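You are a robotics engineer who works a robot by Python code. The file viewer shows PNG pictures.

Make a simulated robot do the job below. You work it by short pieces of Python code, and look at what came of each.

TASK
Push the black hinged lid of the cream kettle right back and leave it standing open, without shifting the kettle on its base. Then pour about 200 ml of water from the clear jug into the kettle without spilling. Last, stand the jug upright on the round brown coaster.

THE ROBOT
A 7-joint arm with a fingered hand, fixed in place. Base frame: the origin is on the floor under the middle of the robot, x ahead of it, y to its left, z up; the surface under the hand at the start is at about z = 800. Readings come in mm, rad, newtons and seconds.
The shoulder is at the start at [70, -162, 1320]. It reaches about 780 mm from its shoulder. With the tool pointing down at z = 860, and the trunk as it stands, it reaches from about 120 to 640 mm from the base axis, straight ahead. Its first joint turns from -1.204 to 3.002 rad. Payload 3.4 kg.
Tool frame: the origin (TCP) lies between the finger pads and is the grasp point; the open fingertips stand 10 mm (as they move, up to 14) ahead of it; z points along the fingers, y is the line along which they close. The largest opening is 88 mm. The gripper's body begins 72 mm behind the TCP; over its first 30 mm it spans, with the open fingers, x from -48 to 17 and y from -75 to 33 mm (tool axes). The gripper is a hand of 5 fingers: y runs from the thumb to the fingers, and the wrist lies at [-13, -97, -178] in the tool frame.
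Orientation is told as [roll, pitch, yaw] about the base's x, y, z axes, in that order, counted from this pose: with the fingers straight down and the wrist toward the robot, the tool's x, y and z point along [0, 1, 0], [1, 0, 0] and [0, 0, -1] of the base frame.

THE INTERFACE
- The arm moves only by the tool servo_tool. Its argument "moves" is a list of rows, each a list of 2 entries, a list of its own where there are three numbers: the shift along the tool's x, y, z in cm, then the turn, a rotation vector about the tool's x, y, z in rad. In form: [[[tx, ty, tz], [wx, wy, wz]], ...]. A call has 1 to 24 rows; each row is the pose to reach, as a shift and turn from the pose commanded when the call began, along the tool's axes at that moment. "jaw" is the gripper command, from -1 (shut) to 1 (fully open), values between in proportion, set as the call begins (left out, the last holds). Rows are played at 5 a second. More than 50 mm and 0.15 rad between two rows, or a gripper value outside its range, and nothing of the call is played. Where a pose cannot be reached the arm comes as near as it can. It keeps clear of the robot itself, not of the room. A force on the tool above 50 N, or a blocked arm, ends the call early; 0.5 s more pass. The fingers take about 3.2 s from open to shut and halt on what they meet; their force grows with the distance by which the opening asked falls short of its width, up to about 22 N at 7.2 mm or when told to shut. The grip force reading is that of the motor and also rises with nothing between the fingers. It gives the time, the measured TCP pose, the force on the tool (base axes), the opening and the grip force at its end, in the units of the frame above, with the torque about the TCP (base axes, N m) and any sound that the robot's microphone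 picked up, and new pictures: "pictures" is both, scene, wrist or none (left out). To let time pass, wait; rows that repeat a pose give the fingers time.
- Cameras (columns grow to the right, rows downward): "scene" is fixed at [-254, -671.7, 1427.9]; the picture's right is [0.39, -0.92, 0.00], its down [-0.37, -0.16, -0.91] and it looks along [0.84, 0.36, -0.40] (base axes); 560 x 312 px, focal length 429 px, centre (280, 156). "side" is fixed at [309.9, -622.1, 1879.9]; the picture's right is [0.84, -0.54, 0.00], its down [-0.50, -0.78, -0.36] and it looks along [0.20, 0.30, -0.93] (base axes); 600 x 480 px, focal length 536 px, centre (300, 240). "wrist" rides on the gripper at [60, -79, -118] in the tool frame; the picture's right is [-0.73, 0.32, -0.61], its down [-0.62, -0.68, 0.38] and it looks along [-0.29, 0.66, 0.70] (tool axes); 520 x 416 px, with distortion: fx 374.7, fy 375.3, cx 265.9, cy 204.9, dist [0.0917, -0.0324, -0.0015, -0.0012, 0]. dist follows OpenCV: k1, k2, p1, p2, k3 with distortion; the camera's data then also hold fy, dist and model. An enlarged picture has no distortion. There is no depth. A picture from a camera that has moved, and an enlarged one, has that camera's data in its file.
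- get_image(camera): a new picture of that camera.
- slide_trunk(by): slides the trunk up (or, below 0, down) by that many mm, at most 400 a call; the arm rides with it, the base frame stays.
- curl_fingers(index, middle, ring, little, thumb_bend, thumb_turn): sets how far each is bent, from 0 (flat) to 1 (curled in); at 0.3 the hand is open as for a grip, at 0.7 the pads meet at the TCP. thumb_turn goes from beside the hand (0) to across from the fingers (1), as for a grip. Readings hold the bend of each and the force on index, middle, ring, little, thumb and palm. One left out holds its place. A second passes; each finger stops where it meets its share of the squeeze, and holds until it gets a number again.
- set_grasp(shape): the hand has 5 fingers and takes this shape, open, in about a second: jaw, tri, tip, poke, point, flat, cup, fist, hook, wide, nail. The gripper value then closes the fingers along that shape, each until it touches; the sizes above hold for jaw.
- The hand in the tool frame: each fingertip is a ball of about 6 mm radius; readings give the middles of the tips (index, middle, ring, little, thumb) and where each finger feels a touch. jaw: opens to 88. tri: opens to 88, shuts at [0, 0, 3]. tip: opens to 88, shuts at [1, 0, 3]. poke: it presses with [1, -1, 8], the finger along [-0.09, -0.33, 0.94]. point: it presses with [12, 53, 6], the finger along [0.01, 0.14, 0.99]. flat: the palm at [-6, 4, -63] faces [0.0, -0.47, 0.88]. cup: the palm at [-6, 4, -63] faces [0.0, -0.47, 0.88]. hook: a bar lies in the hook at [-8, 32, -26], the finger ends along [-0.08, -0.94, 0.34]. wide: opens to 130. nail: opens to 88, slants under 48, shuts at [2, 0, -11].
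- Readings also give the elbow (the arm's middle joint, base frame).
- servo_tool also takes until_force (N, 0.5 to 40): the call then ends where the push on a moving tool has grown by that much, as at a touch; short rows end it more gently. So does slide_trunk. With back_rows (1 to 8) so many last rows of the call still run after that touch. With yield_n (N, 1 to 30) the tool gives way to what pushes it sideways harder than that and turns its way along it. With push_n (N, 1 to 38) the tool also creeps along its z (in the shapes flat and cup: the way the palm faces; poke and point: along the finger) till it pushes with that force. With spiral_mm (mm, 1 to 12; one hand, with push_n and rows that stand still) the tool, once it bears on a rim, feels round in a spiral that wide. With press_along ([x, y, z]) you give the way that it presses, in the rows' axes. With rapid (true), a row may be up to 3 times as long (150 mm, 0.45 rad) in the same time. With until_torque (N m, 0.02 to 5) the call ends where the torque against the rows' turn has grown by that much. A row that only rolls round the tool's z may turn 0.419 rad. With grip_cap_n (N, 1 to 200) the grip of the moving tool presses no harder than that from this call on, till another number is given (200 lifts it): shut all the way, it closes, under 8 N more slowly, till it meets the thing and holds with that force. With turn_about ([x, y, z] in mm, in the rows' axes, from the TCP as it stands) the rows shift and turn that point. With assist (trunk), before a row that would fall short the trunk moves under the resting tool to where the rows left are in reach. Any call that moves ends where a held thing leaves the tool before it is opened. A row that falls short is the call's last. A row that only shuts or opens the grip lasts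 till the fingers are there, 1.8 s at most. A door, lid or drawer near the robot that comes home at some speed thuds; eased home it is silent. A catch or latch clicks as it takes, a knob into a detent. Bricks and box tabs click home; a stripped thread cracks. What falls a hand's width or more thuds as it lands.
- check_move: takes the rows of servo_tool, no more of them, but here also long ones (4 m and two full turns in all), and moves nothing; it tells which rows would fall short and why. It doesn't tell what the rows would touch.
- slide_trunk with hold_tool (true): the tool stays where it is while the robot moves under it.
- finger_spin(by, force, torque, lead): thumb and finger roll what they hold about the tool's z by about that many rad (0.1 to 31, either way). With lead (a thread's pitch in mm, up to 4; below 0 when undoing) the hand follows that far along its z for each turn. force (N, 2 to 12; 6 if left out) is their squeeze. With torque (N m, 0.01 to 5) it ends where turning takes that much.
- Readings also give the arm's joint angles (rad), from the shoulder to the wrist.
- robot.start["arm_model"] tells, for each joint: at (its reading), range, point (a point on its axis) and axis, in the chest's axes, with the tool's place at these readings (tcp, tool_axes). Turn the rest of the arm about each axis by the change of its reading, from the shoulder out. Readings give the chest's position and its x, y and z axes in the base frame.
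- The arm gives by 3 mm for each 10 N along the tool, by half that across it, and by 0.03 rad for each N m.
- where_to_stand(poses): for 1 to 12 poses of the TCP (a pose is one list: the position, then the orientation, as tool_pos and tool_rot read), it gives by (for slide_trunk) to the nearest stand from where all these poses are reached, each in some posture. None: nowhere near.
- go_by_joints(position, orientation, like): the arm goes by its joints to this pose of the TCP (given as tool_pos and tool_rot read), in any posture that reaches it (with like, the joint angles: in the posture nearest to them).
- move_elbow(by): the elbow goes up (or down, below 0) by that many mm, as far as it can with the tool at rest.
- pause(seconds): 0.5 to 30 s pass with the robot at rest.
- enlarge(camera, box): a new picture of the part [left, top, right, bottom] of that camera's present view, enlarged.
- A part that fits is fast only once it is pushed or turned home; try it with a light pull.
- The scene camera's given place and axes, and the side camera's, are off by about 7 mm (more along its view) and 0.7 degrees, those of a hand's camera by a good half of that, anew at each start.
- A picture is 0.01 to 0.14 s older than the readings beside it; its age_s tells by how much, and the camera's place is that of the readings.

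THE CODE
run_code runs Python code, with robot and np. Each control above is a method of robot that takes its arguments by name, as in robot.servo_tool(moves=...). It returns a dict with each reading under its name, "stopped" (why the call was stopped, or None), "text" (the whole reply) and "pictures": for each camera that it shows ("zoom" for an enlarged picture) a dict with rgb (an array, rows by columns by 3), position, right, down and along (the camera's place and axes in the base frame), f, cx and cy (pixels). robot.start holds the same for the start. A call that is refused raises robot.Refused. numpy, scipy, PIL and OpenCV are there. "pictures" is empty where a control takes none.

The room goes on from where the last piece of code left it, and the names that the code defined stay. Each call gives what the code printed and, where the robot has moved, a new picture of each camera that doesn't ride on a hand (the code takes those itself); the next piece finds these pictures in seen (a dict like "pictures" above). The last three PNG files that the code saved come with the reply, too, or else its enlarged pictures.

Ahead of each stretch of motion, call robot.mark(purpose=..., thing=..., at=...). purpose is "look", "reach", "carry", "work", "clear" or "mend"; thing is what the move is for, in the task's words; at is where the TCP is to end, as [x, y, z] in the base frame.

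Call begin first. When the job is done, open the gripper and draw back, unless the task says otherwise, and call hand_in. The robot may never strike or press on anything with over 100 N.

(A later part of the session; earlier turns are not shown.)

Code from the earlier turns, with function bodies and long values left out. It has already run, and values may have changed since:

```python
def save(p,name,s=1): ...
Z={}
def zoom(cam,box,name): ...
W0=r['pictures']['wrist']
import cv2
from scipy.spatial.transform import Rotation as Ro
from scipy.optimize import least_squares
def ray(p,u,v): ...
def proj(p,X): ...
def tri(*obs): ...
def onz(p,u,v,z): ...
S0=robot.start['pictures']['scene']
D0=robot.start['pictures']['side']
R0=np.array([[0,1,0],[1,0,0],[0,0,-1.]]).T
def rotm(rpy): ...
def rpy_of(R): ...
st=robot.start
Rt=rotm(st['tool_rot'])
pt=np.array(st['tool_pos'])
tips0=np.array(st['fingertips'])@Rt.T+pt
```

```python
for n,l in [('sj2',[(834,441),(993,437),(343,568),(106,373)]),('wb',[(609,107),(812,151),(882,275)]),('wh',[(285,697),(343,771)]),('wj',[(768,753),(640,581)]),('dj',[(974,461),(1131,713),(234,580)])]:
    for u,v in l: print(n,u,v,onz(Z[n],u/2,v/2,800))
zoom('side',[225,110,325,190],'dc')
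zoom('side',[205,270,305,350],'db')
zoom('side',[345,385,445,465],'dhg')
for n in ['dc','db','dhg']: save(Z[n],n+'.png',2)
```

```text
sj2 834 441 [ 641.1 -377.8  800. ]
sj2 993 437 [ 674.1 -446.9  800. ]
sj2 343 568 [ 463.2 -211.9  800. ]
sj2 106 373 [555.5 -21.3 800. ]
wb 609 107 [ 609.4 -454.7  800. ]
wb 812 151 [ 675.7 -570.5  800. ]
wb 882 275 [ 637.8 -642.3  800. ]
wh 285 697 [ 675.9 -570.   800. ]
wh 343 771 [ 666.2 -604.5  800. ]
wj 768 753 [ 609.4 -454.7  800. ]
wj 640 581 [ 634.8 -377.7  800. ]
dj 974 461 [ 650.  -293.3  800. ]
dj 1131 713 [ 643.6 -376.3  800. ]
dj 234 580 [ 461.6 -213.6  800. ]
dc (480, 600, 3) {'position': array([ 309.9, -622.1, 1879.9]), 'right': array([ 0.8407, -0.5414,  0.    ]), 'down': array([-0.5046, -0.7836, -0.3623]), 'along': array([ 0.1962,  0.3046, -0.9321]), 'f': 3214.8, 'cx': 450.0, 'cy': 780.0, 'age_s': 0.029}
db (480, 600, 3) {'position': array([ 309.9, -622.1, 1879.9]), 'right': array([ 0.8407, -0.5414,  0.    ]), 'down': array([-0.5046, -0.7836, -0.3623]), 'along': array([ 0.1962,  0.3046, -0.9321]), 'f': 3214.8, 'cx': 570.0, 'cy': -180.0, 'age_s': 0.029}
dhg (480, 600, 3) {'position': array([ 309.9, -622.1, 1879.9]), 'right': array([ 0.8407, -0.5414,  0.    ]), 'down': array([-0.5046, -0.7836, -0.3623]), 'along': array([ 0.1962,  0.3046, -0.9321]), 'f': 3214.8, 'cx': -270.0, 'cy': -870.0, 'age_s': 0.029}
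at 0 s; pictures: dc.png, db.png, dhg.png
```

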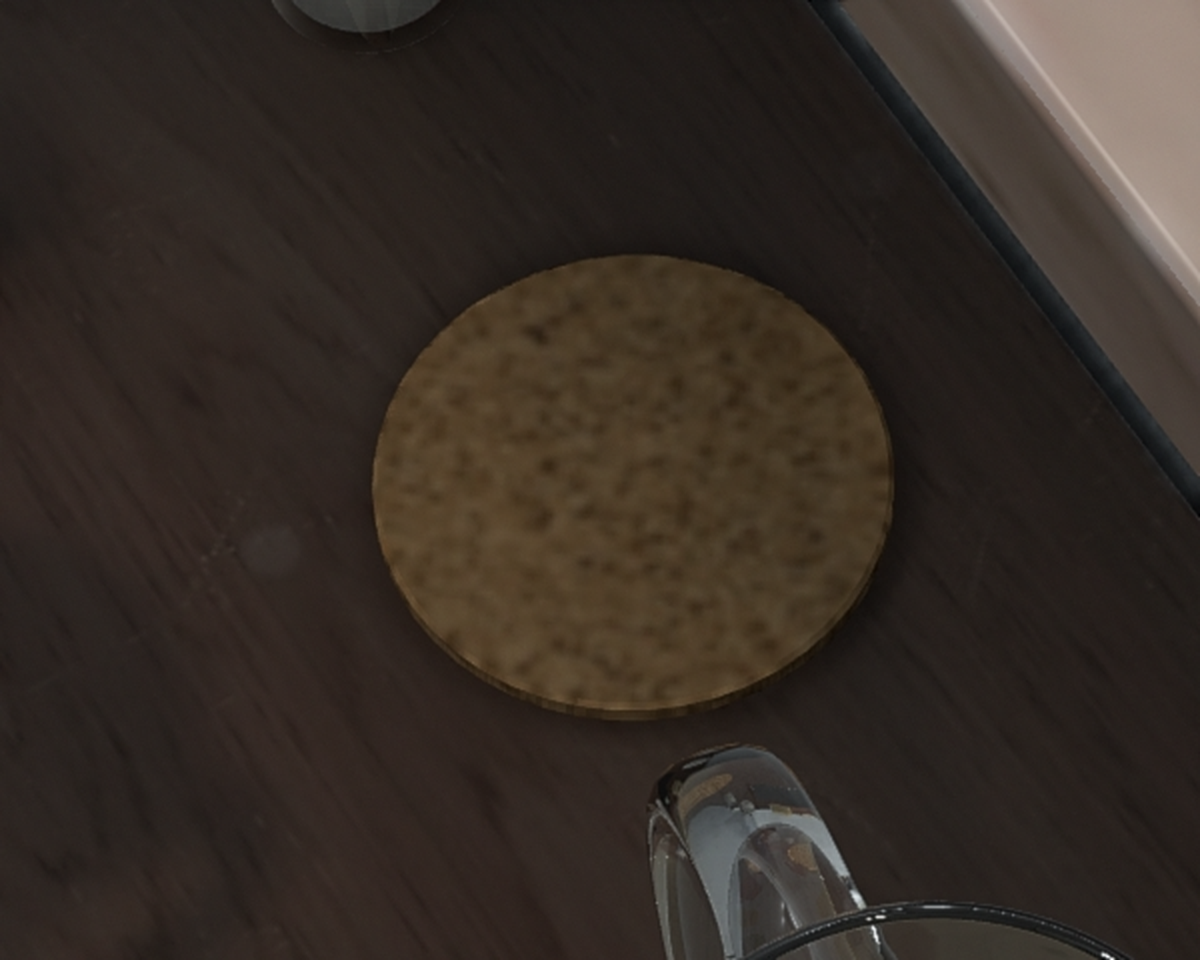

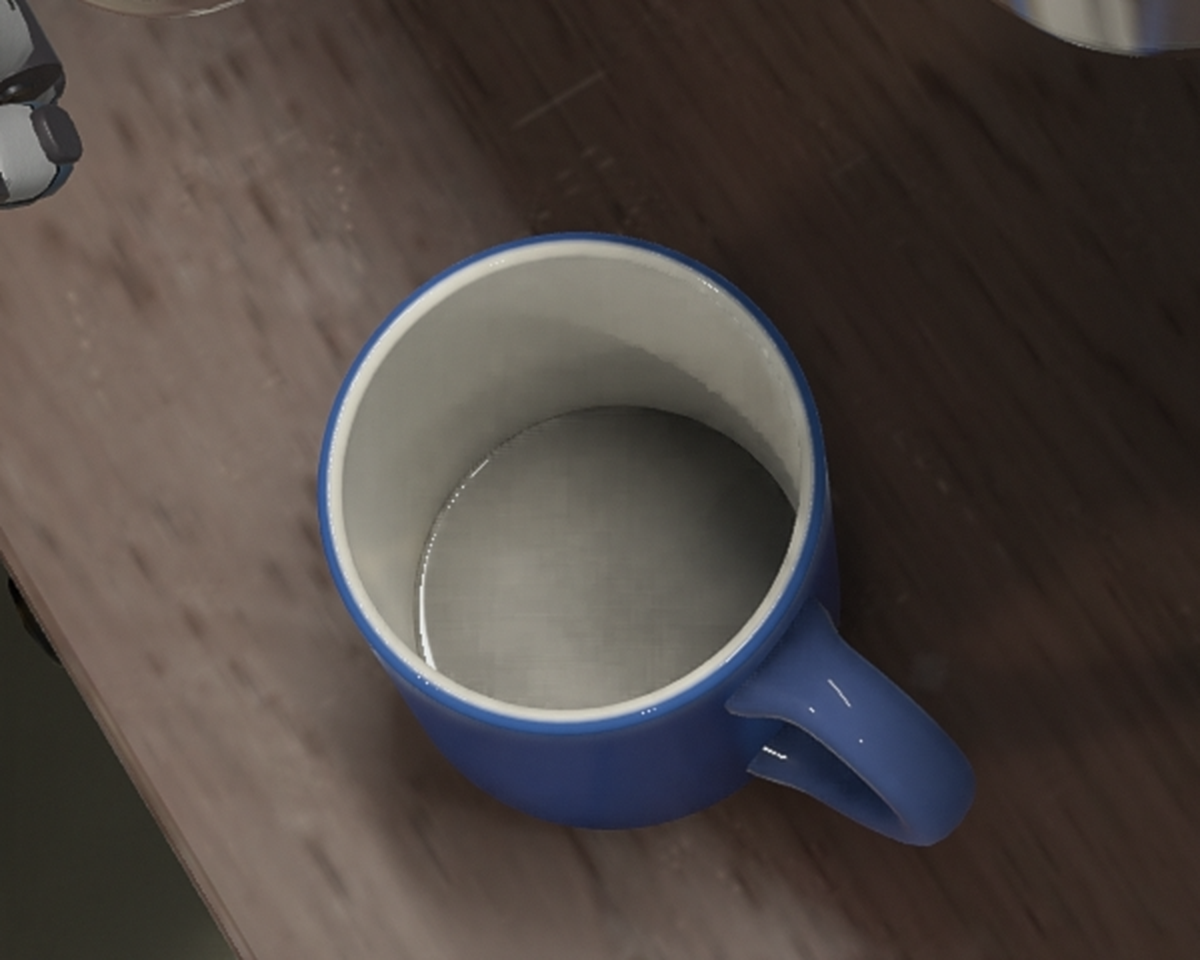

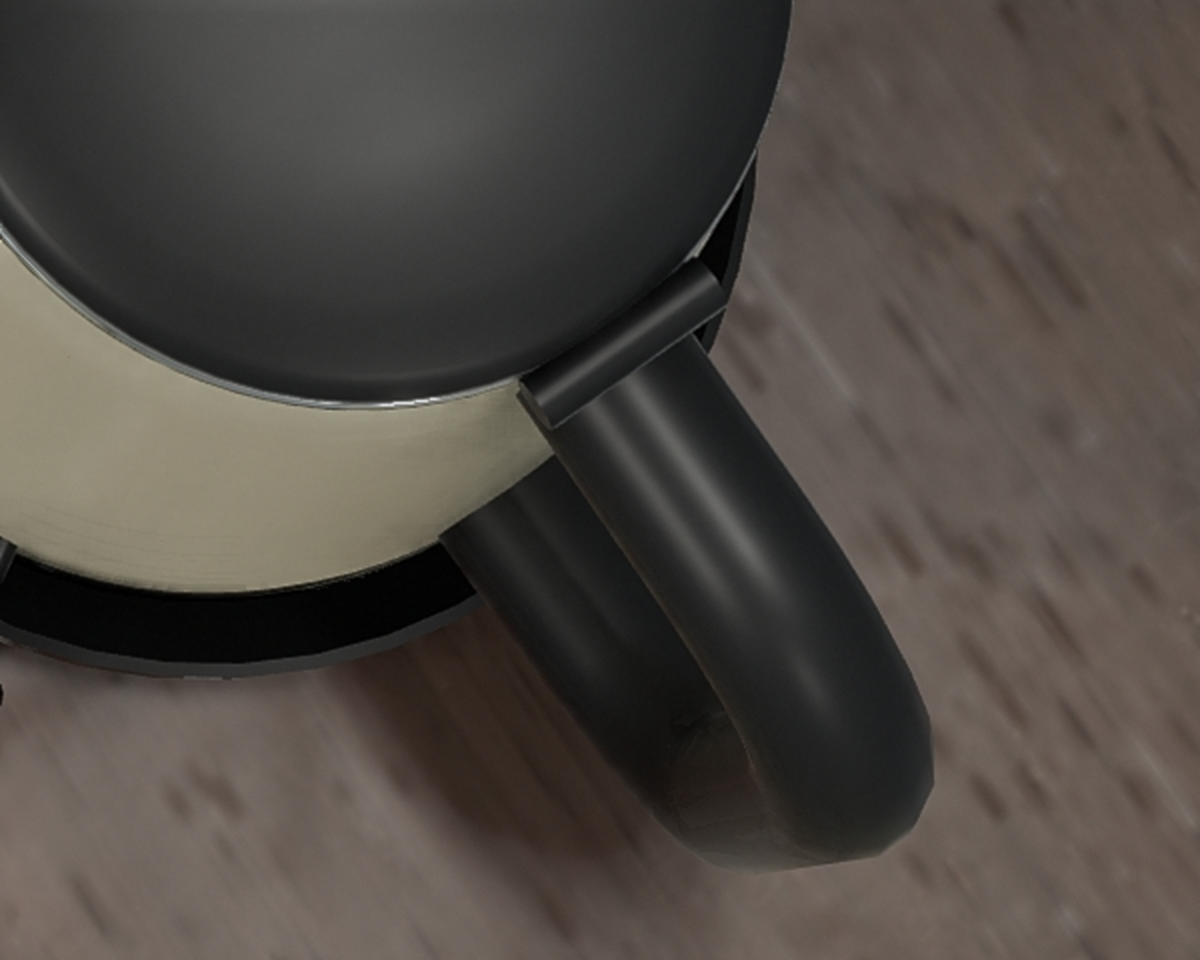

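```python
Z['S0']=S0;Z['D0']=D0;Z['W0']=W0
def camof(p):
    if np.linalg.norm(p['position']-S0['position'])<1: return 0
    if np.linalg.norm(p['position']-D0['position'])<1: return 1
    return 2
CAL=np.zeros((3,6))
def cor(p,cal=None):
    if isinstance(p,str): p=Z[p]
    cal=CAL if cal is None else cal
    c=cal[camof(p)]
    M=np.stack([p['right'],p['down'],p['along']],1)
    q=dict(p);q['position']=p['position']+M@c[:3]
    M2=M@Ro.from_rotvec(c[3:]).as_matrix()
    q['right'],q['down'],q['along']=M2.T
    return q
# known: (X, pic, u,v (in native zoom px), sigma mm)
KN=[]
for i,(u,v) in enumerate([(553,333),(639,350),(718,343),(790,253),(257,513)]): KN.append((tips0[i],'sh',u/2,v/2,1.0))
KN.append((tips0[3],'dh',928/2,637/2,1.2))
for i,(u,v) in enumerate([(356,524),(470,630),(607,710)]): KN.append((tips0[i],'wh',u/2,v/2,1.0))
def h(n,u,v): return (n,u/2,v/2)
PT={
'sockTL':[h('sj2',955,21),h('wh',321,84)],
'sockBL':[h('sj2',944,181),h('wh',159,228)],
'sockBR':[h('sk2',146,60),h('wh',343,394)],
't1':[h('sj2',834,441),h('wj',640,581),h('dj',1131,713)],
't2':[h('sj2',343,568),h('dj',234,580)],
't3':[h('sj2',106,373),h('dc',271,549)],
'lidfar':[h('sk2',324,133),h('dk2',641,148)],
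'lidnear':[h('sk2',215,370),h('dk2',144,479)],
'gTL':[h('sg',495,19),h('dk2',70,729)],
'gTR':[h('sg',615,66),h('dk2',131,887)],
'gBL':[h('sg',395,529),h('wb',659,631)],
'coaster':[h('sj2',227,316),h('dc',632,481)],
'blue':[('sj',315,255),h('db',572,480),h('wb',239,380)],
'knob':[h('sk2',464,172),h('dk2',546,482)],
'hingeN':[h('sk2',906,437),h('dhg',535,407)],
'hingeF':[h('sk2',923,351),h('dhg',710,283)],
}
def bundle():
    names=list(PT)
    X0=np.array([tri(*[(cor(n),u,v) for n,u,v in PT[k]])[0] for k in names])
    def res(x):
        cal=x[:18].reshape(3,6);zt=x[18];X=x[19:].reshape(-1,3);r=[]
        for i in range(3):
            s=1 if i<2 else .55
            r+=list(cal[i,:3]/(np.array([4,4,7])*s))+list(cal[i,3:]/(0.008*s))
        def e(P,n,u,v):
            p=cor(n,cal);return (proj(p,P)[0]-[u,v])*((P-p['position'])@p['along'])/p['f']
        for P,n,u,v,s in KN: r+=list(e(P,n,u,v)/s)
        for k,P in zip(names,X):
            for n,u,v in PT[k]: r+=list(e(P,n,u,v)/0.7)
            if k[0]=='t': r.append((P[2]-zt)/0.5)
        r.append((zt-800)/5)
        return np.array(r)
    s=least_squares(res,np.r_[CAL.ravel(),800,X0.ravel()],x_scale='jac')
    cov=np.linalg.inv(s.jac.T@s.jac);sd=np.sqrt(np.diag(cov))
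    print('cost',2*s.cost,len(s.fun)-len(s.x),'zt',s.x[18],sd[18])
    print(s.x[:18].reshape(3,6).round(4))
    out={}
    for i,k in enumerate(names):
        out[k]=s.x[19+3*i:22+3*i];print(k,out[k].round(1),sd[19+3*i:22+3*i].round(1))
    return s.x[:18].reshape(3,6),out,s
np.set_printoptions(suppress=True,linewidth=160,precision=4)
CAL,PX,s=bundle()
print(s.fun.round(1))
```

```text
cost 19.426094335566457 41 zt 801.1760178348209 3.393348338818613
[[-2.7651 -0.2924  1.3894 -0.0016 -0.001  -0.0146]
 [ 0.3938  1.4342 -5.6612 -0.0008 -0.003   0.0019]
 [ 2.0409 -2.9993  5.3212  0.0014 -0.0005  0.0006]]
sockTL [ 692.1 -407.8 1004.3] [3.9 1.5 2.6]
sockBL [ 691.6 -407.9  922.3] [4.  1.6 3.2]
sockBR [ 696.1 -490.2  918.4] [3.9 1.7 3.1]
t1 [ 639.4 -377.5  801.1] [3.2 1.6 3.4]
t2 [ 457.3 -214.6  801.2] [2.4 2.  3.4]
t3 [544.4 -28.3 801.2] [3.1 3.  3.4]
lidfar [ 498.5 -559.2 1017.2] [2.1 1.4 2. ]
lidnear [ 418.  -558.5 1014.4] [1.8 1.4 1.9]
gTL [ 396.9 -576.8  960.5] [1.9 1.5 2.2]
gTR [ 392.2 -598.9  960.4] [1.9 1.6 2.2]
gBL [ 386.2 -571.7  850.6] [2.2 1.6 3. ]
coaster [609.3 -56.4 806.1] [3.5 3.  3.9]
blue [ 361.5 -371.1  895.6] [1.7 1.2 2.5]
knob [ 458.5 -588.6 1037.2] [1.9 1.5 1.8]
hingeN [ 444.4 -663.3 1014.2] [2.1 1.8 2. ]
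hingeF [ 472.4 -663.3 1014.2] [2.2 1.8 2.1]
[-0.7 -0.1  0.2 -0.2 -0.1 -1.8  0.1  0.4 -0.8 -0.1 -0.4  0.2  0.9 -1.4  1.4  0.3 -0.1  0.1  0.8  0.5 -0.1 -0.6 -0.1  0.4 -0.3  0.3 -0.3 -0.5  0.  -0.2  0.4
  0.3  0.4 -1.1 -0.4  0.2  0.  -0.  -0.   0.  -0.   0.1  0.1 -0.  -0.   0.   0.  -0.   0.4 -0.5 -0.4  0.2 -0.1 -0.1 -0.1 -0.7 -0.3  0.6  0.5 -0.   0.5  0.5
 -0.3 -0.5  0.1 -0.7 -0.1  0.4  0.5 -0.2 -0.   0.2  0.2  0.   0.  -0.  -0.  -0.1 -0.   0.1  0.1  0.3 -0.2 -0.4  0.1 -0.  -0.   0.   0.  -0.2  0.5 -0.5 -0.2
  0.7 -0.3 -0.1 -0.   0.1  0.1  0.3  0.  -0.2 -0.2  0.3  0.  -0.2 -0.2  0.2]
at 0 s; pictures: none, as the robot has not moved
```

```python
def circ_fit(obs,x0,fixz=None):
    def res(x):
        r=[]
        z=x[2] if fixz is None else fixz
        for n,pts in obs:
            p=cor(n)
            for u,v in pts:
                o,d=ray(p,u/2,v/2);P=o+d*(z-o[2])/d[2]
                r.append(np.hypot(*(P[:2]-x[:2]))-x[3])
        if fixz is not None: r.append(x[2]-fixz)
        return r
    s=least_squares(res,x0);return s.x.round(1),np.round(s.fun,1)
rimobs=[('dj',[(384,365),(400,290),(465,212),(560,170),(620,166),(720,198),(790,262),(823,350),(395,435)]),
('sj2',[(453,108),(480,73),(530,58),(587,58),(650,69),(470,138),(510,155)]),
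('wj',[(346,235),(365,175),(420,130),(480,121),(560,141),(628,183),(690,250),(365,310),(400,362)])]
print('jug rim',circ_fit(rimobs,[515,-300,1010,45]))
wobs=[('dj',[(600,392),(520,402),(460,432),(700,408),(760,452),(600,803),(500,780),(440,738),(700,790),(770,750),(815,690)]),
('sj2',[(580,329),(520,337),(640,339),(680,362),(470,362),(570,471),(510,463),(640,461),(690,433),(460,435)]),
('wj',[(290,385),(360,392),(440,432),(500,512),(520,580),(380,721),(300,708),(220,663),(160,590)])]
print('water',circ_fit(wobs,[515,-300,870,50]))
bobs=[('dj',[(600,877),(520,866),(450,805),(690,860),(750,818)]),('wj',[(280,793),(200,775),(130,718),(350,783)]),('sj2',[(470,563),(680,562)])]
print('bottom',circ_fit(bobs,[515,-300,803,50],803))
iobs=[('dj',[(600,474),(520,486),(680,488),(740,530),(475,515)]),('sj2',[(580,401),(520,410),(640,410)]),('wj',[(250,466),(330,485),(400,530),(445,600),(180,482)])]
print('inner bottom',circ_fit(iobs,[515,-300,810,45]))
lobs=[('dk2',[(641,148),(800,207),(930,322),(1010,480),(1032,640),(1000,800),(144,479),(133,600),(160,740),(240,890)]),('dhg',[(100,322),(230,385),(370,402),(490,383),(740,182)])]
print('lid',circ_fit(lobs,[458,-600,1014,58],1014))
print('knob',circ_fit([('dk2',[(453,482),(640,482),(546,387),(546,577)])],[458,-588,1037,12],1037))
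print('coaster',circ_fit([('dc',[(373,480),(890,480),(635,254),(630,710),(450,322),(820,322),(450,650)])],[609,-56,806,50],806))
print('spout',tri((cor('sj2'),700/2,146/2),(cor('dj'),692/2,610/2),(cor('wj'),714/2,486/2)))
for u,v in [(477,533),(560,570),(620,596),(660,608),(692,610),(725,595),(750,555),(775,505),(805,450)]: print(onz(cor('dj'),u/2,v/2,1012))
for u,v in [(535,457),(600,474),(650,487),(690,494),(714,486),(727,455),(724,400),(722,330)]: print('w',onz(cor('wj'),u/2,v/2,1012))
print('kspout',tri((cor('sk2'),48/2,228/2),(cor('dk2'),232/2,78/2),(cor('wb'),877/2,302/2)))
```

```text
jug rim (array([ 524. , -294.3, 1011.6,   49.1]), array([-0.5, -0.1, -0.2,  0.3,  0.6,  0.2,  0.2,  0.4, -0.1, -0.8,  1.4,  1.8, -1.1,  0.2,  0.4,  1. ,  0.1, -0.8, -0.7, -0.4, -0.5, -0.7, -0.4,  0. , -0.4]))
water (array([ 524.5, -294.6,  870.2,   56.4]), array([-0.2,  1.2,  1.8,  1. , -0.1, -0.5, -0.2,  0.1,  1.3,  2.6,  2.8,  1.3,  0.1,  0.8, -0.7, -1.2, -1.2, -0.8, -0.5,  0.7, -0.8, -1.3, -0.7, -0.6, -3.2,
       -2.5, -0.2, -0.1,  0.2,  0.9]))
bottom (array([ 524.1, -295.3,  803. ,   53.2]), array([-0.1,  1.5, -0.7,  0.3,  0.3, -0.9,  0.7,  0.7, -1.2, -0.7,  0.1,  0. ]))
inner bottom (array([ 521.2, -293.1,  839.6,   46.6]), array([ 0.1,  0.4,  2.2,  3.4, -0.4,  0.8, -1.1,  4.6, -1.5, -4.9, -4.3, -1.2,  1.8]))
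lid (array([ 458.4, -601.5, 1014. ,   59.4]), array([-0.1,  0.2,  0.3, -0.2, -0.2,  0.1, -0.2, -0.1, -0.1,  0.4,  0.3,  0.2, -0.3, -0.3,  0.1,  0. ]))
knob (array([ 458.6, -588.5, 1037. ,   12.1]), array([ 0.,  0., -0., -0.,  0.]))
coaster (array([609.5, -55.9, 806. ,  50.2]), array([-0.4, -0.4,  0.3,  0.1, -0. ,  0.1,  0.3,  0. ]))
spout (array([ 509.1, -355.6, 1012.9]), [2.3, 1.3, 1.2])
[ 478.8 -313.6 1012. ]
[ 489.4 -330.8 1012. ]
[ 497.1 -343.1 1012. ]
[ 502.9 -350.2 1012. ]
[ 508.5 -354.4 1012. ]
[ 516.5 -355.3 1012. ]
[ 526.3 -350.5 1012. ]
[ 537.5 -343.6 1012. ]
[ 550.4 -336.3 1012. ]
w [ 480.4 -317.2 1012. ]
w [ 489.1 -331.1 1012. ]
w [ 496.  -342.2 1012. ]
w [ 502.7 -350.9 1012. ]
w [ 509.8 -354.5 1012. ]
w [ 520.8 -352.6 1012. ]
w [ 534.8 -343.8 1012. ]
w [ 553.7 -332.6 1012. ]
kspout (array([ 460.4, -520.3, 1010.5]), [1.5, 1.6, 2.7])
at 0 s; pictures: none, as the robot has not moved
```

```python
zoom('scene',[205,153,305,209],'sj3')
zoom('scene',[205,203,305,259],'sj4')
for n in ['sj3','sj4']:
    a=Z[n]['rgb'].astype(float); a=np.clip((a-40)*2.0,0,255).astype(np.uint8); save(a,n+'.png',2)
```

```text
sj3 (312, 560, 3) {'position': array([-254. , -671.7, 1427.9]), 'right': array([ 0.3907, -0.9205,  0.    ]), 'down': array([-0.3717, -0.1578, -0.9148]), 'along': array([ 0.8421,  0.3574, -0.4038]), 'f': 2388.0, 'cx': 419.3, 'cy': 16.7, 'age_s': 0.046}
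sj4 (312, 560, 3) {'position': array([-254. , -671.7, 1427.9]), 'right': array([ 0.3907, -0.9205,  0.    ]), 'down': array([-0.3717, -0.1578, -0.9148]), 'along': array([ 0.8421,  0.3574, -0.4038]), 'f': 2388.0, 'cx': 419.3, 'cy': -261.9, 'age_s': 0.046}
at 0 s; pictures: sj3.png, sj4.png
```

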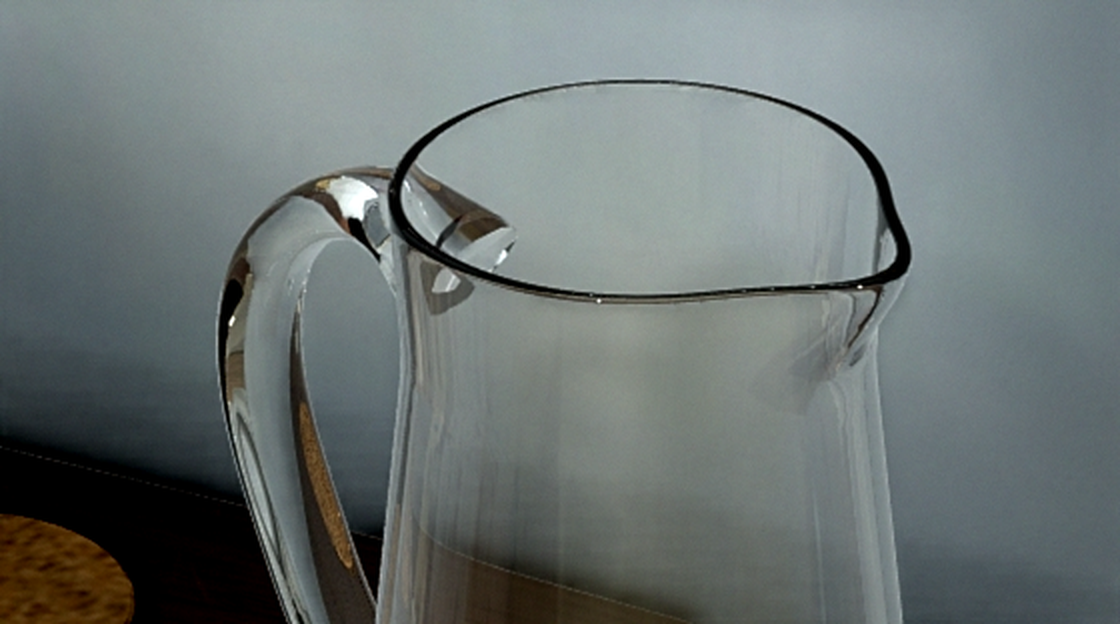

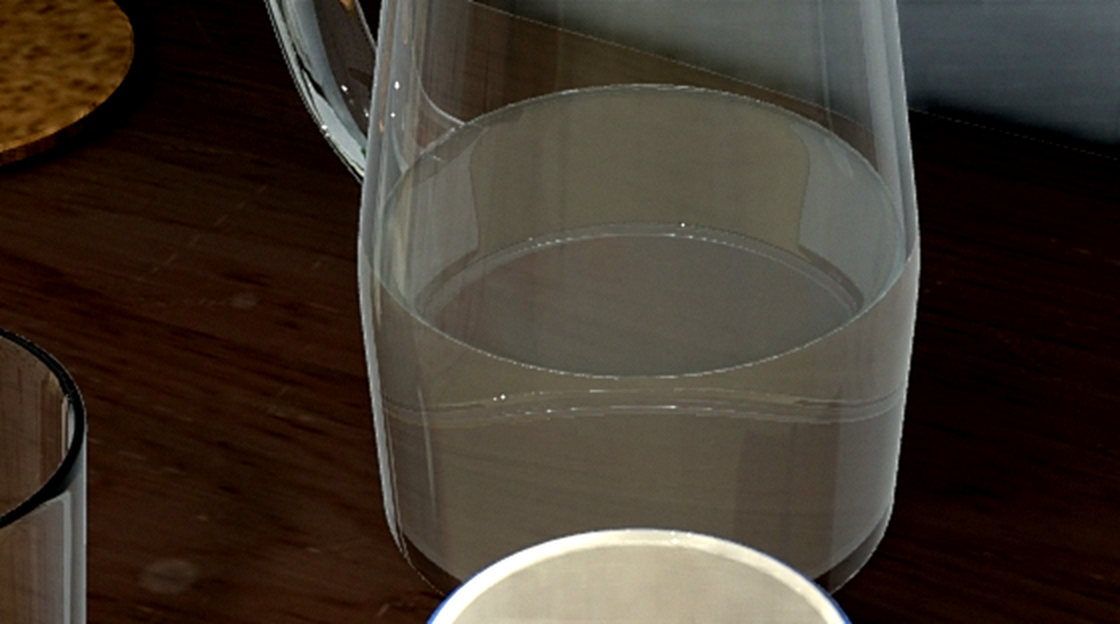

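```python
JC=np.array([524.1,-294.5])
def sil(n,u,v,C=JC):
    o,d=ray(cor(n),u/2,v/2)
    t=((C-o[:2])@d[:2])/(d[:2]@d[:2]);P=o+t*d
    return round(P[2],1),round(np.hypot(*(P[:2]-C)),1)
for n,l in [('sj3',[(389,230),(396,300),(399,360),(393,440),(385,530),(377,620),(877,345),(884,430),(893,530),(902,620)]),('sj4',[(372,100),(362,200),(358,260),(361,330),(372,420),(385,520),(397,555),(907,100),(917,200),(920,260),(914,330),(904,420),(892,510),(880,550)])]:
    print(n,[sil(n,u,v) for u,v in l])
sd=np.array([-13,-60.7]);sd/=np.linalg.norm(sd);print(np.degrees(np.arctan2(sd[1],sd[0])))
nrm=np.array([-sd[1],sd[0]])
def onplane(n,u,v,off=0):
    o,d=ray(cor(n),u/2,v/2)
    t=((JC-o[:2])@nrm+off)/(d[:2]@nrm);P=o+t*d
    return (round(-(P[:2]-JC)@sd,1),round(P[2],1))
print('handle centre line scene',[onplane('sj3',u,v) for u,v in [(470,270),(400,215),(345,200),(285,240),(258,330),(270,440),(300,540),(332,620)]])
print('handle centre line wrist',[onplane('wj',u,v) for u,v in [(365,210),(310,125),(230,80),(170,115),(152,220),(160,320),(185,385)]])
print('handle top',tri((cor('sj3'),345/2,200/2),(cor('wj'),230/2,80/2)))
print('handle edges',[onz(cor('dc'),u/2,v/2,985) for u,v in [(655,800),(690,760),(740,744),(790,770),(830,840),(865,905),(700,900),(730,950)]])
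print('handle root',[onz(cor('dj'),u/2,v/2,978) for u,v in [(481,272),(597,232)]])
print('glass rim',tri((cor('sj2'),198/2,501/2),(cor('D0'),426/2,482/2)))
print('white rim',tri((cor('sj'),59,172),(cor('D0'),360/2,367/2)))
print('salt',tri((cor('sj'),107,68),(cor('D0'),507/2,173/2)))
print('table edges',[onz(cor('D0'),u/2,v/2,801) for u,v in [(83,73),(600,950),(1072,868),(815,520),(620,260)]])
print('shelf bracket',tri((cor('S0'),374,40),(cor('W0'),955/2,38/2)))
for z in [1350,1400,1450,1500]: print(z,[onz(cor('D0'),u/2,v/2,z) for u,v in [(900,600),(440,0),(1040,0),(1200,408)]])
```

```text
sj3 [(np.float64(1003.2), np.float64(50.1)), (np.float64(987.4), np.float64(49.1)), (np.float64(973.7), np.float64(48.8)), (np.float64(955.4), np.float64(50.5)), (np.float64(934.5), np.float64(52.6)), (np.float64(913.3), np.float64(54.8)), (np.float64(976.4), np.float64(48.3)), (np.float64(956.8), np.float64(50.0)), (np.float64(933.5), np.float64(52.3)), (np.float64(912.1), np.float64(54.5))]
sj4 [(np.float64(904.4), np.float64(56.1)), (np.float64(880.3), np.float64(58.8)), (np.float64(865.5), np.float64(60.1)), (np.float64(847.9), np.float64(59.9)), (np.float64(824.7), np.float64(58.2)), (np.float64(798.5), np.float64(56.1)), (np.float64(789.0), np.float64(53.7)), (np.float64(903.1), np.float64(55.8)), (np.float64(878.8), np.float64(58.3)), (np.float64(863.9), np.float64(59.3)), (np.float64(846.1), np.float64(58.3)), (np.float64(822.9), np.float64(56.6)), (np.float64(799.2), np.float64(54.4)), (np.float64(788.4), np.float64(52.0))]
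-102.0883106572021
handle centre line scene [(np.float64(44.5), np.float64(978.9)), (np.float64(63.3), np.float64(986.1)), (np.float64(78.5), np.float64(985.1)), (np.float64(96.0), np.float64(970.5)), (np.float64(104.9), np.float64(946.0)), (np.float64(102.7), np.float64(919.5)), (np.float64(94.9), np.float64(897.0)), (np.float64(86.3), np.float64(879.7))]
handle centre line wrist [(np.float64(48.4), np.float64(979.4)), (np.float64(71.1), np.float64(985.1)), (np.float64(94.4), np.float64(973.3)), (np.float64(104.5), np.float64(945.4)), (np.float64(96.6), np.float64(907.9)), (np.float64(81.6), np.float64(877.8)), (np.float64(66.0), np.float64(864.7))]
handle top (array([ 545.7, -207.7,  977.8]), [6.6, 6.6])
handle edges [array([ 532. , -201.6,  985. ]), array([ 540.4, -198.6,  985. ]), array([ 548.5, -200.5,  985. ]), array([ 552.7, -208.7,  985. ]), array([ 551.3, -222.5,  985. ]), array([ 549.7, -235.1,  985. ]), array([ 528.6, -220.3,  985. ]), array([ 527.9, -230.2,  985. ])]
handle root [array([ 521.4, -246.3,  978. ]), array([ 549.8, -252.3,  978. ])]
glass rim (array([ 367.9, -207.7,  891.7]), [0.1, 0.1])
white rim (array([372.6, -61.9, 898.4]), [0.8, 0.8])
salt (array([630. ,  75.2, 879.9]), [0.7, 0.7])
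table edges [array([281.2, 555.5, 801. ]), array([ 279.8, -662.7,  801. ]), array([ 695.2, -845.5,  801. ]), array([ 701. , -433.2,  801. ]), array([703.4, -49.1, 801. ])]
shelf bracket (array([ 694. , -481.1, 1283.9]), [0.7, 0.7])
1350 [array([ 512.5, -588.8, 1350. ]), array([ 512.9, -113.2, 1350. ]), array([ 838.3, -324.7, 1350. ]), array([ 718.3, -593. , 1350. ])]
1400 [array([ 493.4, -592.2, 1400. ]), array([ 493.8, -161.1, 1400. ]), array([ 788.8, -352.8, 1400. ]), array([ 680., -596., 1400.])]
1450 [array([ 474.3, -595.6, 1450. ]), array([ 474.7, -209. , 1450. ]), array([ 739.2, -380.9, 1450. ]), array([ 641.7, -599. , 1450. ])]
1500 [array([ 455.2, -599. , 1500. ]), array([ 455.6, -256.9, 1500. ]), array([ 689.7, -409. , 1500. ]), array([ 603.3, -602. , 1500. ])]
at 0 s; pictures: none, as the robot has not moved
```

```python
AM=robot.start['arm_model']
Q0=np.array(AM['at']);QR=np.array(AM['range']);AP=np.array(AM['point']);AA=np.array(AM['axis']);AA/=np.linalg.norm(AA,axis=1)[:,None]
TC=np.array(AM['tcp']);TA=np.array(AM['tool_axes']).T
CH=np.array(st['chest position']);CA=np.array(st['chest axes']).T
def fk(q,dz=0,full=False):
    R=CA.copy();t=CH+[0,0,dz];pts=[]
    for i in range(7):
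        pts.append(R@AP[i]+t)
        Ri=cv2.Rodrigues(AA[i]*(q[i]-Q0[i]))[0]
        t=t+R@(AP[i]-Ri@AP[i]);R=R@Ri
    if full: return R@TC+t,R@TA,np.array(pts)
    return R@TC+t,R@TA
print(fk(Q0,0,True))
def ik(p,R,q0,dz=0,wc=0.0):
    mid=QR.mean(1);hw=(QR[:,1]-QR[:,0])/2
    def res(q):
        a,B=fk(q,dz)
        return np.r_[(a-p),200*Ro.from_matrix(B@R.T).as_rotvec(),1.0*(q-q0),wc*((q-mid)/hw)**3]
    s=least_squares(res,np.clip(q0,QR[:,0]+1e-3,QR[:,1]-1e-3),bounds=(QR[:,0],QR[:,1]))
    return s.x,np.linalg.norm(s.fun[:6])
def Rz(d): return Ro.from_euler('z',d,degrees=True).as_matrix()
def Ry(d): return Ro.from_euler('y',d,degrees=True).as_matrix()
def Rx(d): return Ro.from_euler('x',d,degrees=True).as_matrix()
RS=np.array([[0,0,1],[0,-1,0],[1,0,0.]]).T   # thumb up, z=+X
def side_R(psi,pitch): return Rz(psi)@Ry(pitch)@RS
def rows_from(p0,R0_,poses):
    return [[(R0_.T@(np.array(p)-p0)/10).tolist(),Ro.from_matrix(R0_.T@R).as_rotvec().tolist()] for p,R in poses]
KC=np.array([458.4,-601.5])
def plan_keys(psi,pitch,phi,psic,lyaw=-60):
    keys=[]
    Rl=Rz(lyaw)@Ry(8)@R0;tip=np.array([20,88,-16.])
    keys.append(('lid0',np.array([458,-560,1003])-Rl@tip,Rl))
    keys.append(('lid1',np.array([458,-610,1080])-Rl@tip,Rl))
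    keys.append(('lid2',np.array([458,-690,1095])-Rl@tip,Rl))
    Rg=side_R(psi,pitch);c=np.array([0,0,-12.])
    pg=np.r_[JC,950]-Rg@c
    keys.append(('pre',pg-Rg[:,2]*90+[0,0,20],Rg))
    keys.append(('grasp',pg,Rg))
    RJ=Rz(-102);pj=np.r_[JC,801]
    Rrel=RJ.T@Rg;prel=RJ.T@(pg-pj);lip=np.array([62,0,211.])
    for tilt,back in [(30,80),(60,40),(80,20)]:
        R=Rz(phi)@Ry(tilt);L=np.r_[KC,1060]-Rz(phi)@[back,0,0];o=L-R@lip
        keys.append(('pour%d'%tilt,o+R@prel,R@Rrel))
    keys.append(keys[-3])
    keys.append(('mid',pg+[0,0,40],Rg))
    R=Rz(-102+psic-psi);keys.append(('coaster',np.array([609.5,-56,806])+R@prel,R@Rrel))
    return keys
for psi,phi in [(-12,-100),(10,-115)]:
    keys=plan_keys(psi,12,phi,40)
    print(robot.check_move(moves=rows_from(pt,Rt,[(p,R) for n,p,R in keys]))['text'])
    print(robot.where_to_stand(poses=[list(map(float,np.r_[p,rpy_of(R)])) for n,p,R in keys])['text'])
    for dz in [0,-150]:
        q=Q0.copy();print('dz',dz)
        for n,p,R in keys:
            q,e=ik(p,R,q,dz,1.0);pts=fk(q,dz,True)[2]
            print(n,q.round(2),round(e,1),'elbow',pts[3].round(),'wrist',pts[5].round())
```

```text
(array([ 265.3038, -368.2288, 1247.5707]), array([[-0.0015,  1.    ,  0.0003],
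       [ 1.    ,  0.0015, -0.0009],
       [-0.0009,  0.0003, -1.    ]]), array([[  69.9367,  -94.3721, 1319.845 ],
       [  69.9632, -160.8723, 1319.792 ],
       [  14.5723, -231.3492, 1343.3858],
       [ -91.9077, -410.6404, 1407.4887],
       [  -5.0154, -418.4367, 1421.0402],
       [ 168.3663, -380.7767, 1425.3654],
       [ 201.5015, -380.7623, 1381.3917]]))
every row is in reach
fingertips at the last pose, as now bent (base frame): [[654.0, -85.0, 956.0], [653.0, -87.0, 942.0], [648.0, -90.0, 929.0], [633.0, -101.0, 919.0], [589.0, -10.0, 951.0]]
by: -100.0
dz 0
lid0 [ 0.82  1.51 -1.24  1.73  0.9  -1.09  1.53] 0.0 elbow [ 111. -467. 1294.] wrist [ 350. -437. 1189.]
lid1 [ 0.91  1.59 -1.11  1.63  1.08 -1.17  1.24] 0.0 elbow [  93. -470. 1318.] wrist [ 350. -487. 1266.]
lid2 [ 0.96  1.53 -1.07  1.26  1.2  -1.11  0.88] 0.0 elbow [ 108. -469. 1310.] wrist [ 350. -567. 1281.]
pre [-0.12  0.37 -0.4   1.88 -1.11 -1.36  2.93] 0.0 elbow [  61. -261. 1026.] wrist [ 297. -147. 1011.]
grasp [ 0.1   0.18 -0.22  1.44 -1.23 -1.05  3.  ] 0.0 elbow [ 128. -209. 1019.] wrist [ 383. -165.  972.]
pour30 [-0.05  0.45  0.25  1.87 -0.17 -0.98  2.6 ] 0.0 elbow [  84. -303. 1044.] wrist [ 337. -339. 1105.]
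pour60 [ 0.01  0.57  0.51  1.85  0.49 -1.18  2.56] 0.0 elbow [  99. -340. 1068.] wrist [ 323. -421. 1178.]
pour80 [ 0.    0.75  0.6   1.7   0.92 -1.2   2.66] 0.0 elbow [  94. -383. 1104.] wrist [ 311. -487. 1210.]
pour30 [-0.01  0.33  0.36  1.87 -0.16 -0.95  2.41] 0.0 elbow [  95. -270. 1030.] wrist [ 337. -339. 1105.]
mid [ 0.07  0.06 -0.06  1.6  -1.22 -0.96  2.77] 0.0 elbow [ 121. -179. 1014.] wrist [ 383. -165. 1012.]
coaster [ 0.24 -0.   -0.27  1.25 -1.12 -0.23  2.65] 0.0 elbow [ 171. -152. 1027.] wrist [421. -88. 977.]
dz -150
lid0 [-0.06  1.98 -0.27  1.84  1.36 -1.04  1.45] 0.0 elbow [ 105. -447. 1284.] wrist [ 349. -437. 1189.]
lid1 [ 0.01  2.07 -0.26  1.59  1.62 -1.07  1.11] 0.0 elbow [  96. -435. 1312.] wrist [ 350. -487. 1266.]
lid2 [-0.17  2.02 -0.14  1.18  1.77 -1.07  0.74] 0.0 elbow [ 120. -441. 1295.] wrist [ 350. -567. 1281.]
pre [-0.05  0.06 -0.1   2.34 -0.99 -1.29  2.17] 0.0 elbow [  84. -177.  860.] wrist [ 297. -147. 1011.]
grasp [ 0.14  0.01  0.01  1.94 -1.01 -1.07  2.29] 0.0 elbow [ 142. -163.  868.] wrist [ 383. -165.  972.]
pour30 [ 0.54 -0.    0.74  2.13 -0.18 -1.41  1.62] 0.1 elbow [ 248. -180.  916.] wrist [ 337. -339. 1105.]
pour60 [ 1.75 -0.07  1.71  1.98 -0.76 -1.41  0.8 ] 0.0 elbow [ 376. -168. 1222.] wrist [ 323. -421. 1178.]
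pour80 [ 2.17  0.22  1.94  1.76 -1.18 -1.28  0.9 ] 0.0 elbow [ 320. -254. 1329.] wrist [ 311. -487. 1210.]
pour30 [ 1.65 -0.31  1.9   2.13 -0.27 -1.06  0.23] 0.0 elbow [ 372.  -91. 1185.] wrist [ 337. -339. 1105.]
mid [ 1.82 -0.4   2.57  2.04  0.7  -1.02 -1.08] 38.3 elbow [ 358.  -54. 1217.] wrist [ 375. -214. 1009.]
coaster [ 1.64 -0.4   2.57  1.57  0.   -1.36 -1.06] 68.7 elbow [ 361.  -54. 1165.] wrist [ 457. -174.  952.]
would fall short: row 4, 5, 6, 7, 8, 9, 10, 11 (row 4: joint 7 at its end (1 is at the shoulder); short by 132.0 mm and 0.593 rad; another posture of the arm reaches the last pose; with assist the robot looks for a place from which the rows are in reach)
fingertips at the last pose, as now bent (base frame): [[654.0, -85.0, 956.0], [653.0, -87.0, 942.0], [648.0, -90.0, 929.0], [633.0, -101.0, 919.0], [589.0, -10.0, 951.0]]
by: -100.0
dz 0
lid0 [ 0.82  1.51 -1.24  1.73  0.9  -1.09  1.53] 0.0 elbow [ 111. -467. 1294.] wrist [ 350. -437. 1189.]
lid1 [ 0.91  1.59 -1.11  1.63  1.08 -1.17  1.24] 0.0 elbow [  93. -470. 1318.] wrist [ 350. -487. 1266.]
lid2 [ 0.96  1.53 -1.07  1.26  1.2  -1.11  0.88] 0.0 elbow [ 108. -469. 1310.] wrist [ 350. -567. 1281.]
pre [-0.18 -0.26  0.55  1.94  0.33 -0.28  0.98] 0.0 elbow [  40.  -97. 1018.] wrist [ 258. -243. 1011.]
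grasp [ 0.08 -0.24  0.55  1.55  0.22 -0.1   0.97] 0.0 elbow [ 119. -103. 1019.] wrist [ 345. -228.  972.]
pour30 [ 0.35 -0.06  0.86  1.64  0.23 -0.6   1.42] 0.0 elbow [ 193. -163. 1035.] wrist [ 362. -360. 1071.]
pour60 [ 0.4   0.05  0.96  1.71  0.44 -0.94  1.78] 0.0 elbow [ 205. -199. 1043.] wrist [ 338. -413. 1118.]
pour80 [ 0.4   0.17  1.    1.69  0.61 -1.08  2.07] 0.0 elbow [ 202. -237. 1050.] wrist [ 319. -454. 1142.]
pour30 [ 0.24  0.04  0.69  1.64  0.1  -0.57  1.74] 0.0 elbow [ 165. -193. 1026.] wrist [ 362. -360. 1071.]
mid [ 0.03 -0.18  0.43  1.71 -0.3  -0.27  1.57] 0.0 elbow [ 106. -118. 1015.] wrist [ 345. -228. 1012.]
coaster [ 0.22 -0.18  0.01  1.25 -0.29 -0.07  1.56] 0.0 elbow [ 164. -106. 1029.] wrist [421. -88. 977.]
dz -150
lid0 [-0.06  1.98 -0.27  1.84  1.36 -1.04  1.45] 0.0 elbow [ 105. -447. 1284.] wrist [ 349. -437. 1189.]
lid1 [ 0.01  2.07 -0.26  1.59  1.62 -1.07  1.11] 0.0 elbow [  96. -435. 1312.] wrist [ 350. -487. 1266.]
lid2 [-0.17  2.02 -0.14  1.18  1.77 -1.07  0.74] 0.0 elbow [ 120. -441. 1295.] wrist [ 350. -567. 1281.]
pre [-0.13 -0.    0.38  2.41 -0.12 -0.9   1.58] 0.0 elbow [  56. -170.  860.] wrist [ 258. -243. 1011.]
grasp [ 0.06 -0.02  0.26  2.06 -0.34 -0.73  1.7 ] 0.0 elbow [ 115. -162.  863.] wrist [ 345. -228.  972.]
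pour30 [ 0.39  0.19  0.59  1.96  0.01 -1.09  1.9 ] 0.0 elbow [ 205. -236.  901.] wrist [ 362. -360. 1071.]
pour60 [ 0.49  0.31  0.72  1.94  0.3  -1.32  2.22] 0.0 elbow [ 225. -274.  926.] wrist [ 338. -413. 1118.]
pour80 [ 0.47  0.48  0.75  1.87  0.54 -1.35  2.56] 0.0 elbow [ 209. -321.  943.] wrist [ 319. -454. 1142.]
pour30 [ 0.27  0.4   0.43  1.96  0.01 -1.09  2.2 ] 0.0 elbow [ 169. -291.  906.] wrist [ 362. -360. 1071.]
mid [ 0.08  0.23  0.09  2.15 -0.38 -0.97  1.96] 0.0 elbow [ 123. -233.  873.] wrist [ 345. -228. 1012.]
coaster [ 0.31  0.06 -0.32  1.77 -0.33 -0.71  1.9 ] 0.0 elbow [ 190. -171.  884.] wrist [421. -88. 977.]
at 0 s; pictures: scene, side
```

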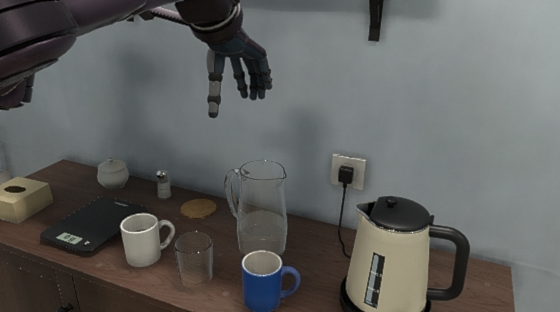

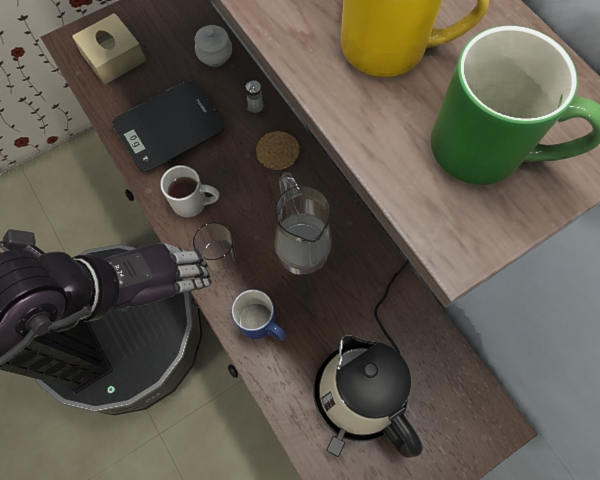

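```python
CUR=dict(robot.start)
def upd(r,show=True):
    global CUR
    CUR=r
    if show: print(r['text'])
    return r
def pose(): return np.array(CUR['tool_pos'],float),rotm(CUR['tool_rot'])
def tips():
    p,R=pose();return np.array(CUR['fingertips'])@R.T+p
robot.mark(purpose='reach',thing='black hinged lid of the cream kettle',at=[410,-495,1003])
upd(robot.curl_fingers(index=0.0,middle=0.95,ring=0.95,little=0.95))
zoom('scene',[170,10,320,130],'sh1')
zoom('side',[110,200,260,320],'dh1')
zoom('wrist',[200,40,480,270],'wh1')
for n in ['sh1','dh1','wh1']:
    save(Z[n],n+'.png',2);print(proj(cor(n),tips())*2)
```

```text
clock: 2.0
tool_pos: [265.2, -371.4, 1247.3]
tool_rot: [0.002, -0.001, 0.004]
force: [-0.7, -0.5, 0.3]
mean force: [-0.03, 0.08, -0.13]
wrist_torque: [0.0, 0.0, 0.01]
opening: 118.1
grip_force: 0.0
shape: fingers
bend: [0.0, 0.85, 0.83, 0.8, 0.3, 0.97]
finger forces: [0.1, 0.0, 0.0, 0.0, 0.0, 0.0]
fingertips: [[9.8, 80.5, -19.9], [-7.7, -12.2, -23.0], [-20.0, -16.4, -21.1], [-29.3, -11.0, -21.0], [0.5, -50.3, 1.1]]
joint angles: [1.162, 2.272, -0.92, 2.403, 1.829, -0.965, 0.267]
elbow: [-88.3, -410.3, 1408.2]
trunk travel left (down, up): [-806.0, 134.0]
chest position: [-1.0, -2.3, 1319.8]
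chest axes: [[1.0, 0.0, 0.0006], [0.0, 1.0, 0.0022], [-0.0006, -0.0022, 1.0]]
sh1 (312, 560, 3) {'position': array([-254. , -671.7, 1427.9]), 'right': array([ 0.3907, -0.9205,  0.    ]), 'down': array([-0.3717, -0.1578, -0.9148]), 'along': array([ 0.8421,  0.3574, -0.4038]), 'f': 1114.4, 'cx': 371.0, 'cy': 379.6, 'age_s': 0.035}
dh1 (480, 600, 3) {'position': array([ 309.9, -622.1, 1879.9]), 'right': array([ 0.8407, -0.5414,  0.    ]), 'down': array([-0.5046, -0.7836, -0.3623]), 'along': array([ 0.1962,  0.3046, -0.9321]), 'f': 2143.2, 'cx': 760.0, 'cy': 160.0, 'age_s': 0.018}
wh1 (417, 520, 3) {'position': array([ 185.5, -311.7, 1364.5]), 'right': array([ 0.3239, -0.7254,  0.6074]), 'down': array([-0.679 , -0.6253, -0.3847]), 'along': array([ 0.6588, -0.2878, -0.695 ]), 'f': 691.7, 'cx': 127.7, 'cy': 297.8, 'age_s': 0.017}
[[590.5021 344.1895]
 [492.3802 413.4823]
 [525.9372 429.8178]
 [566.8749 429.4097]
 [395.2018 536.3114]]
[[812.4034 305.7299]
 [324.9162 707.4878]
 [341.2745 793.1899]
 [403.1516 825.2712]
 [119.2714 838.9563]]
[[ 459.3895  313.8441]
 [ 385.1158  994.7539]
 [ 453.3693 1111.4681]
 [ 531.9212 1109.3703]
 [  -3.7598 1399.8715]]
at 2 s; pictures: scene, side, sh1.png, dh1.png, wh1.png
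```

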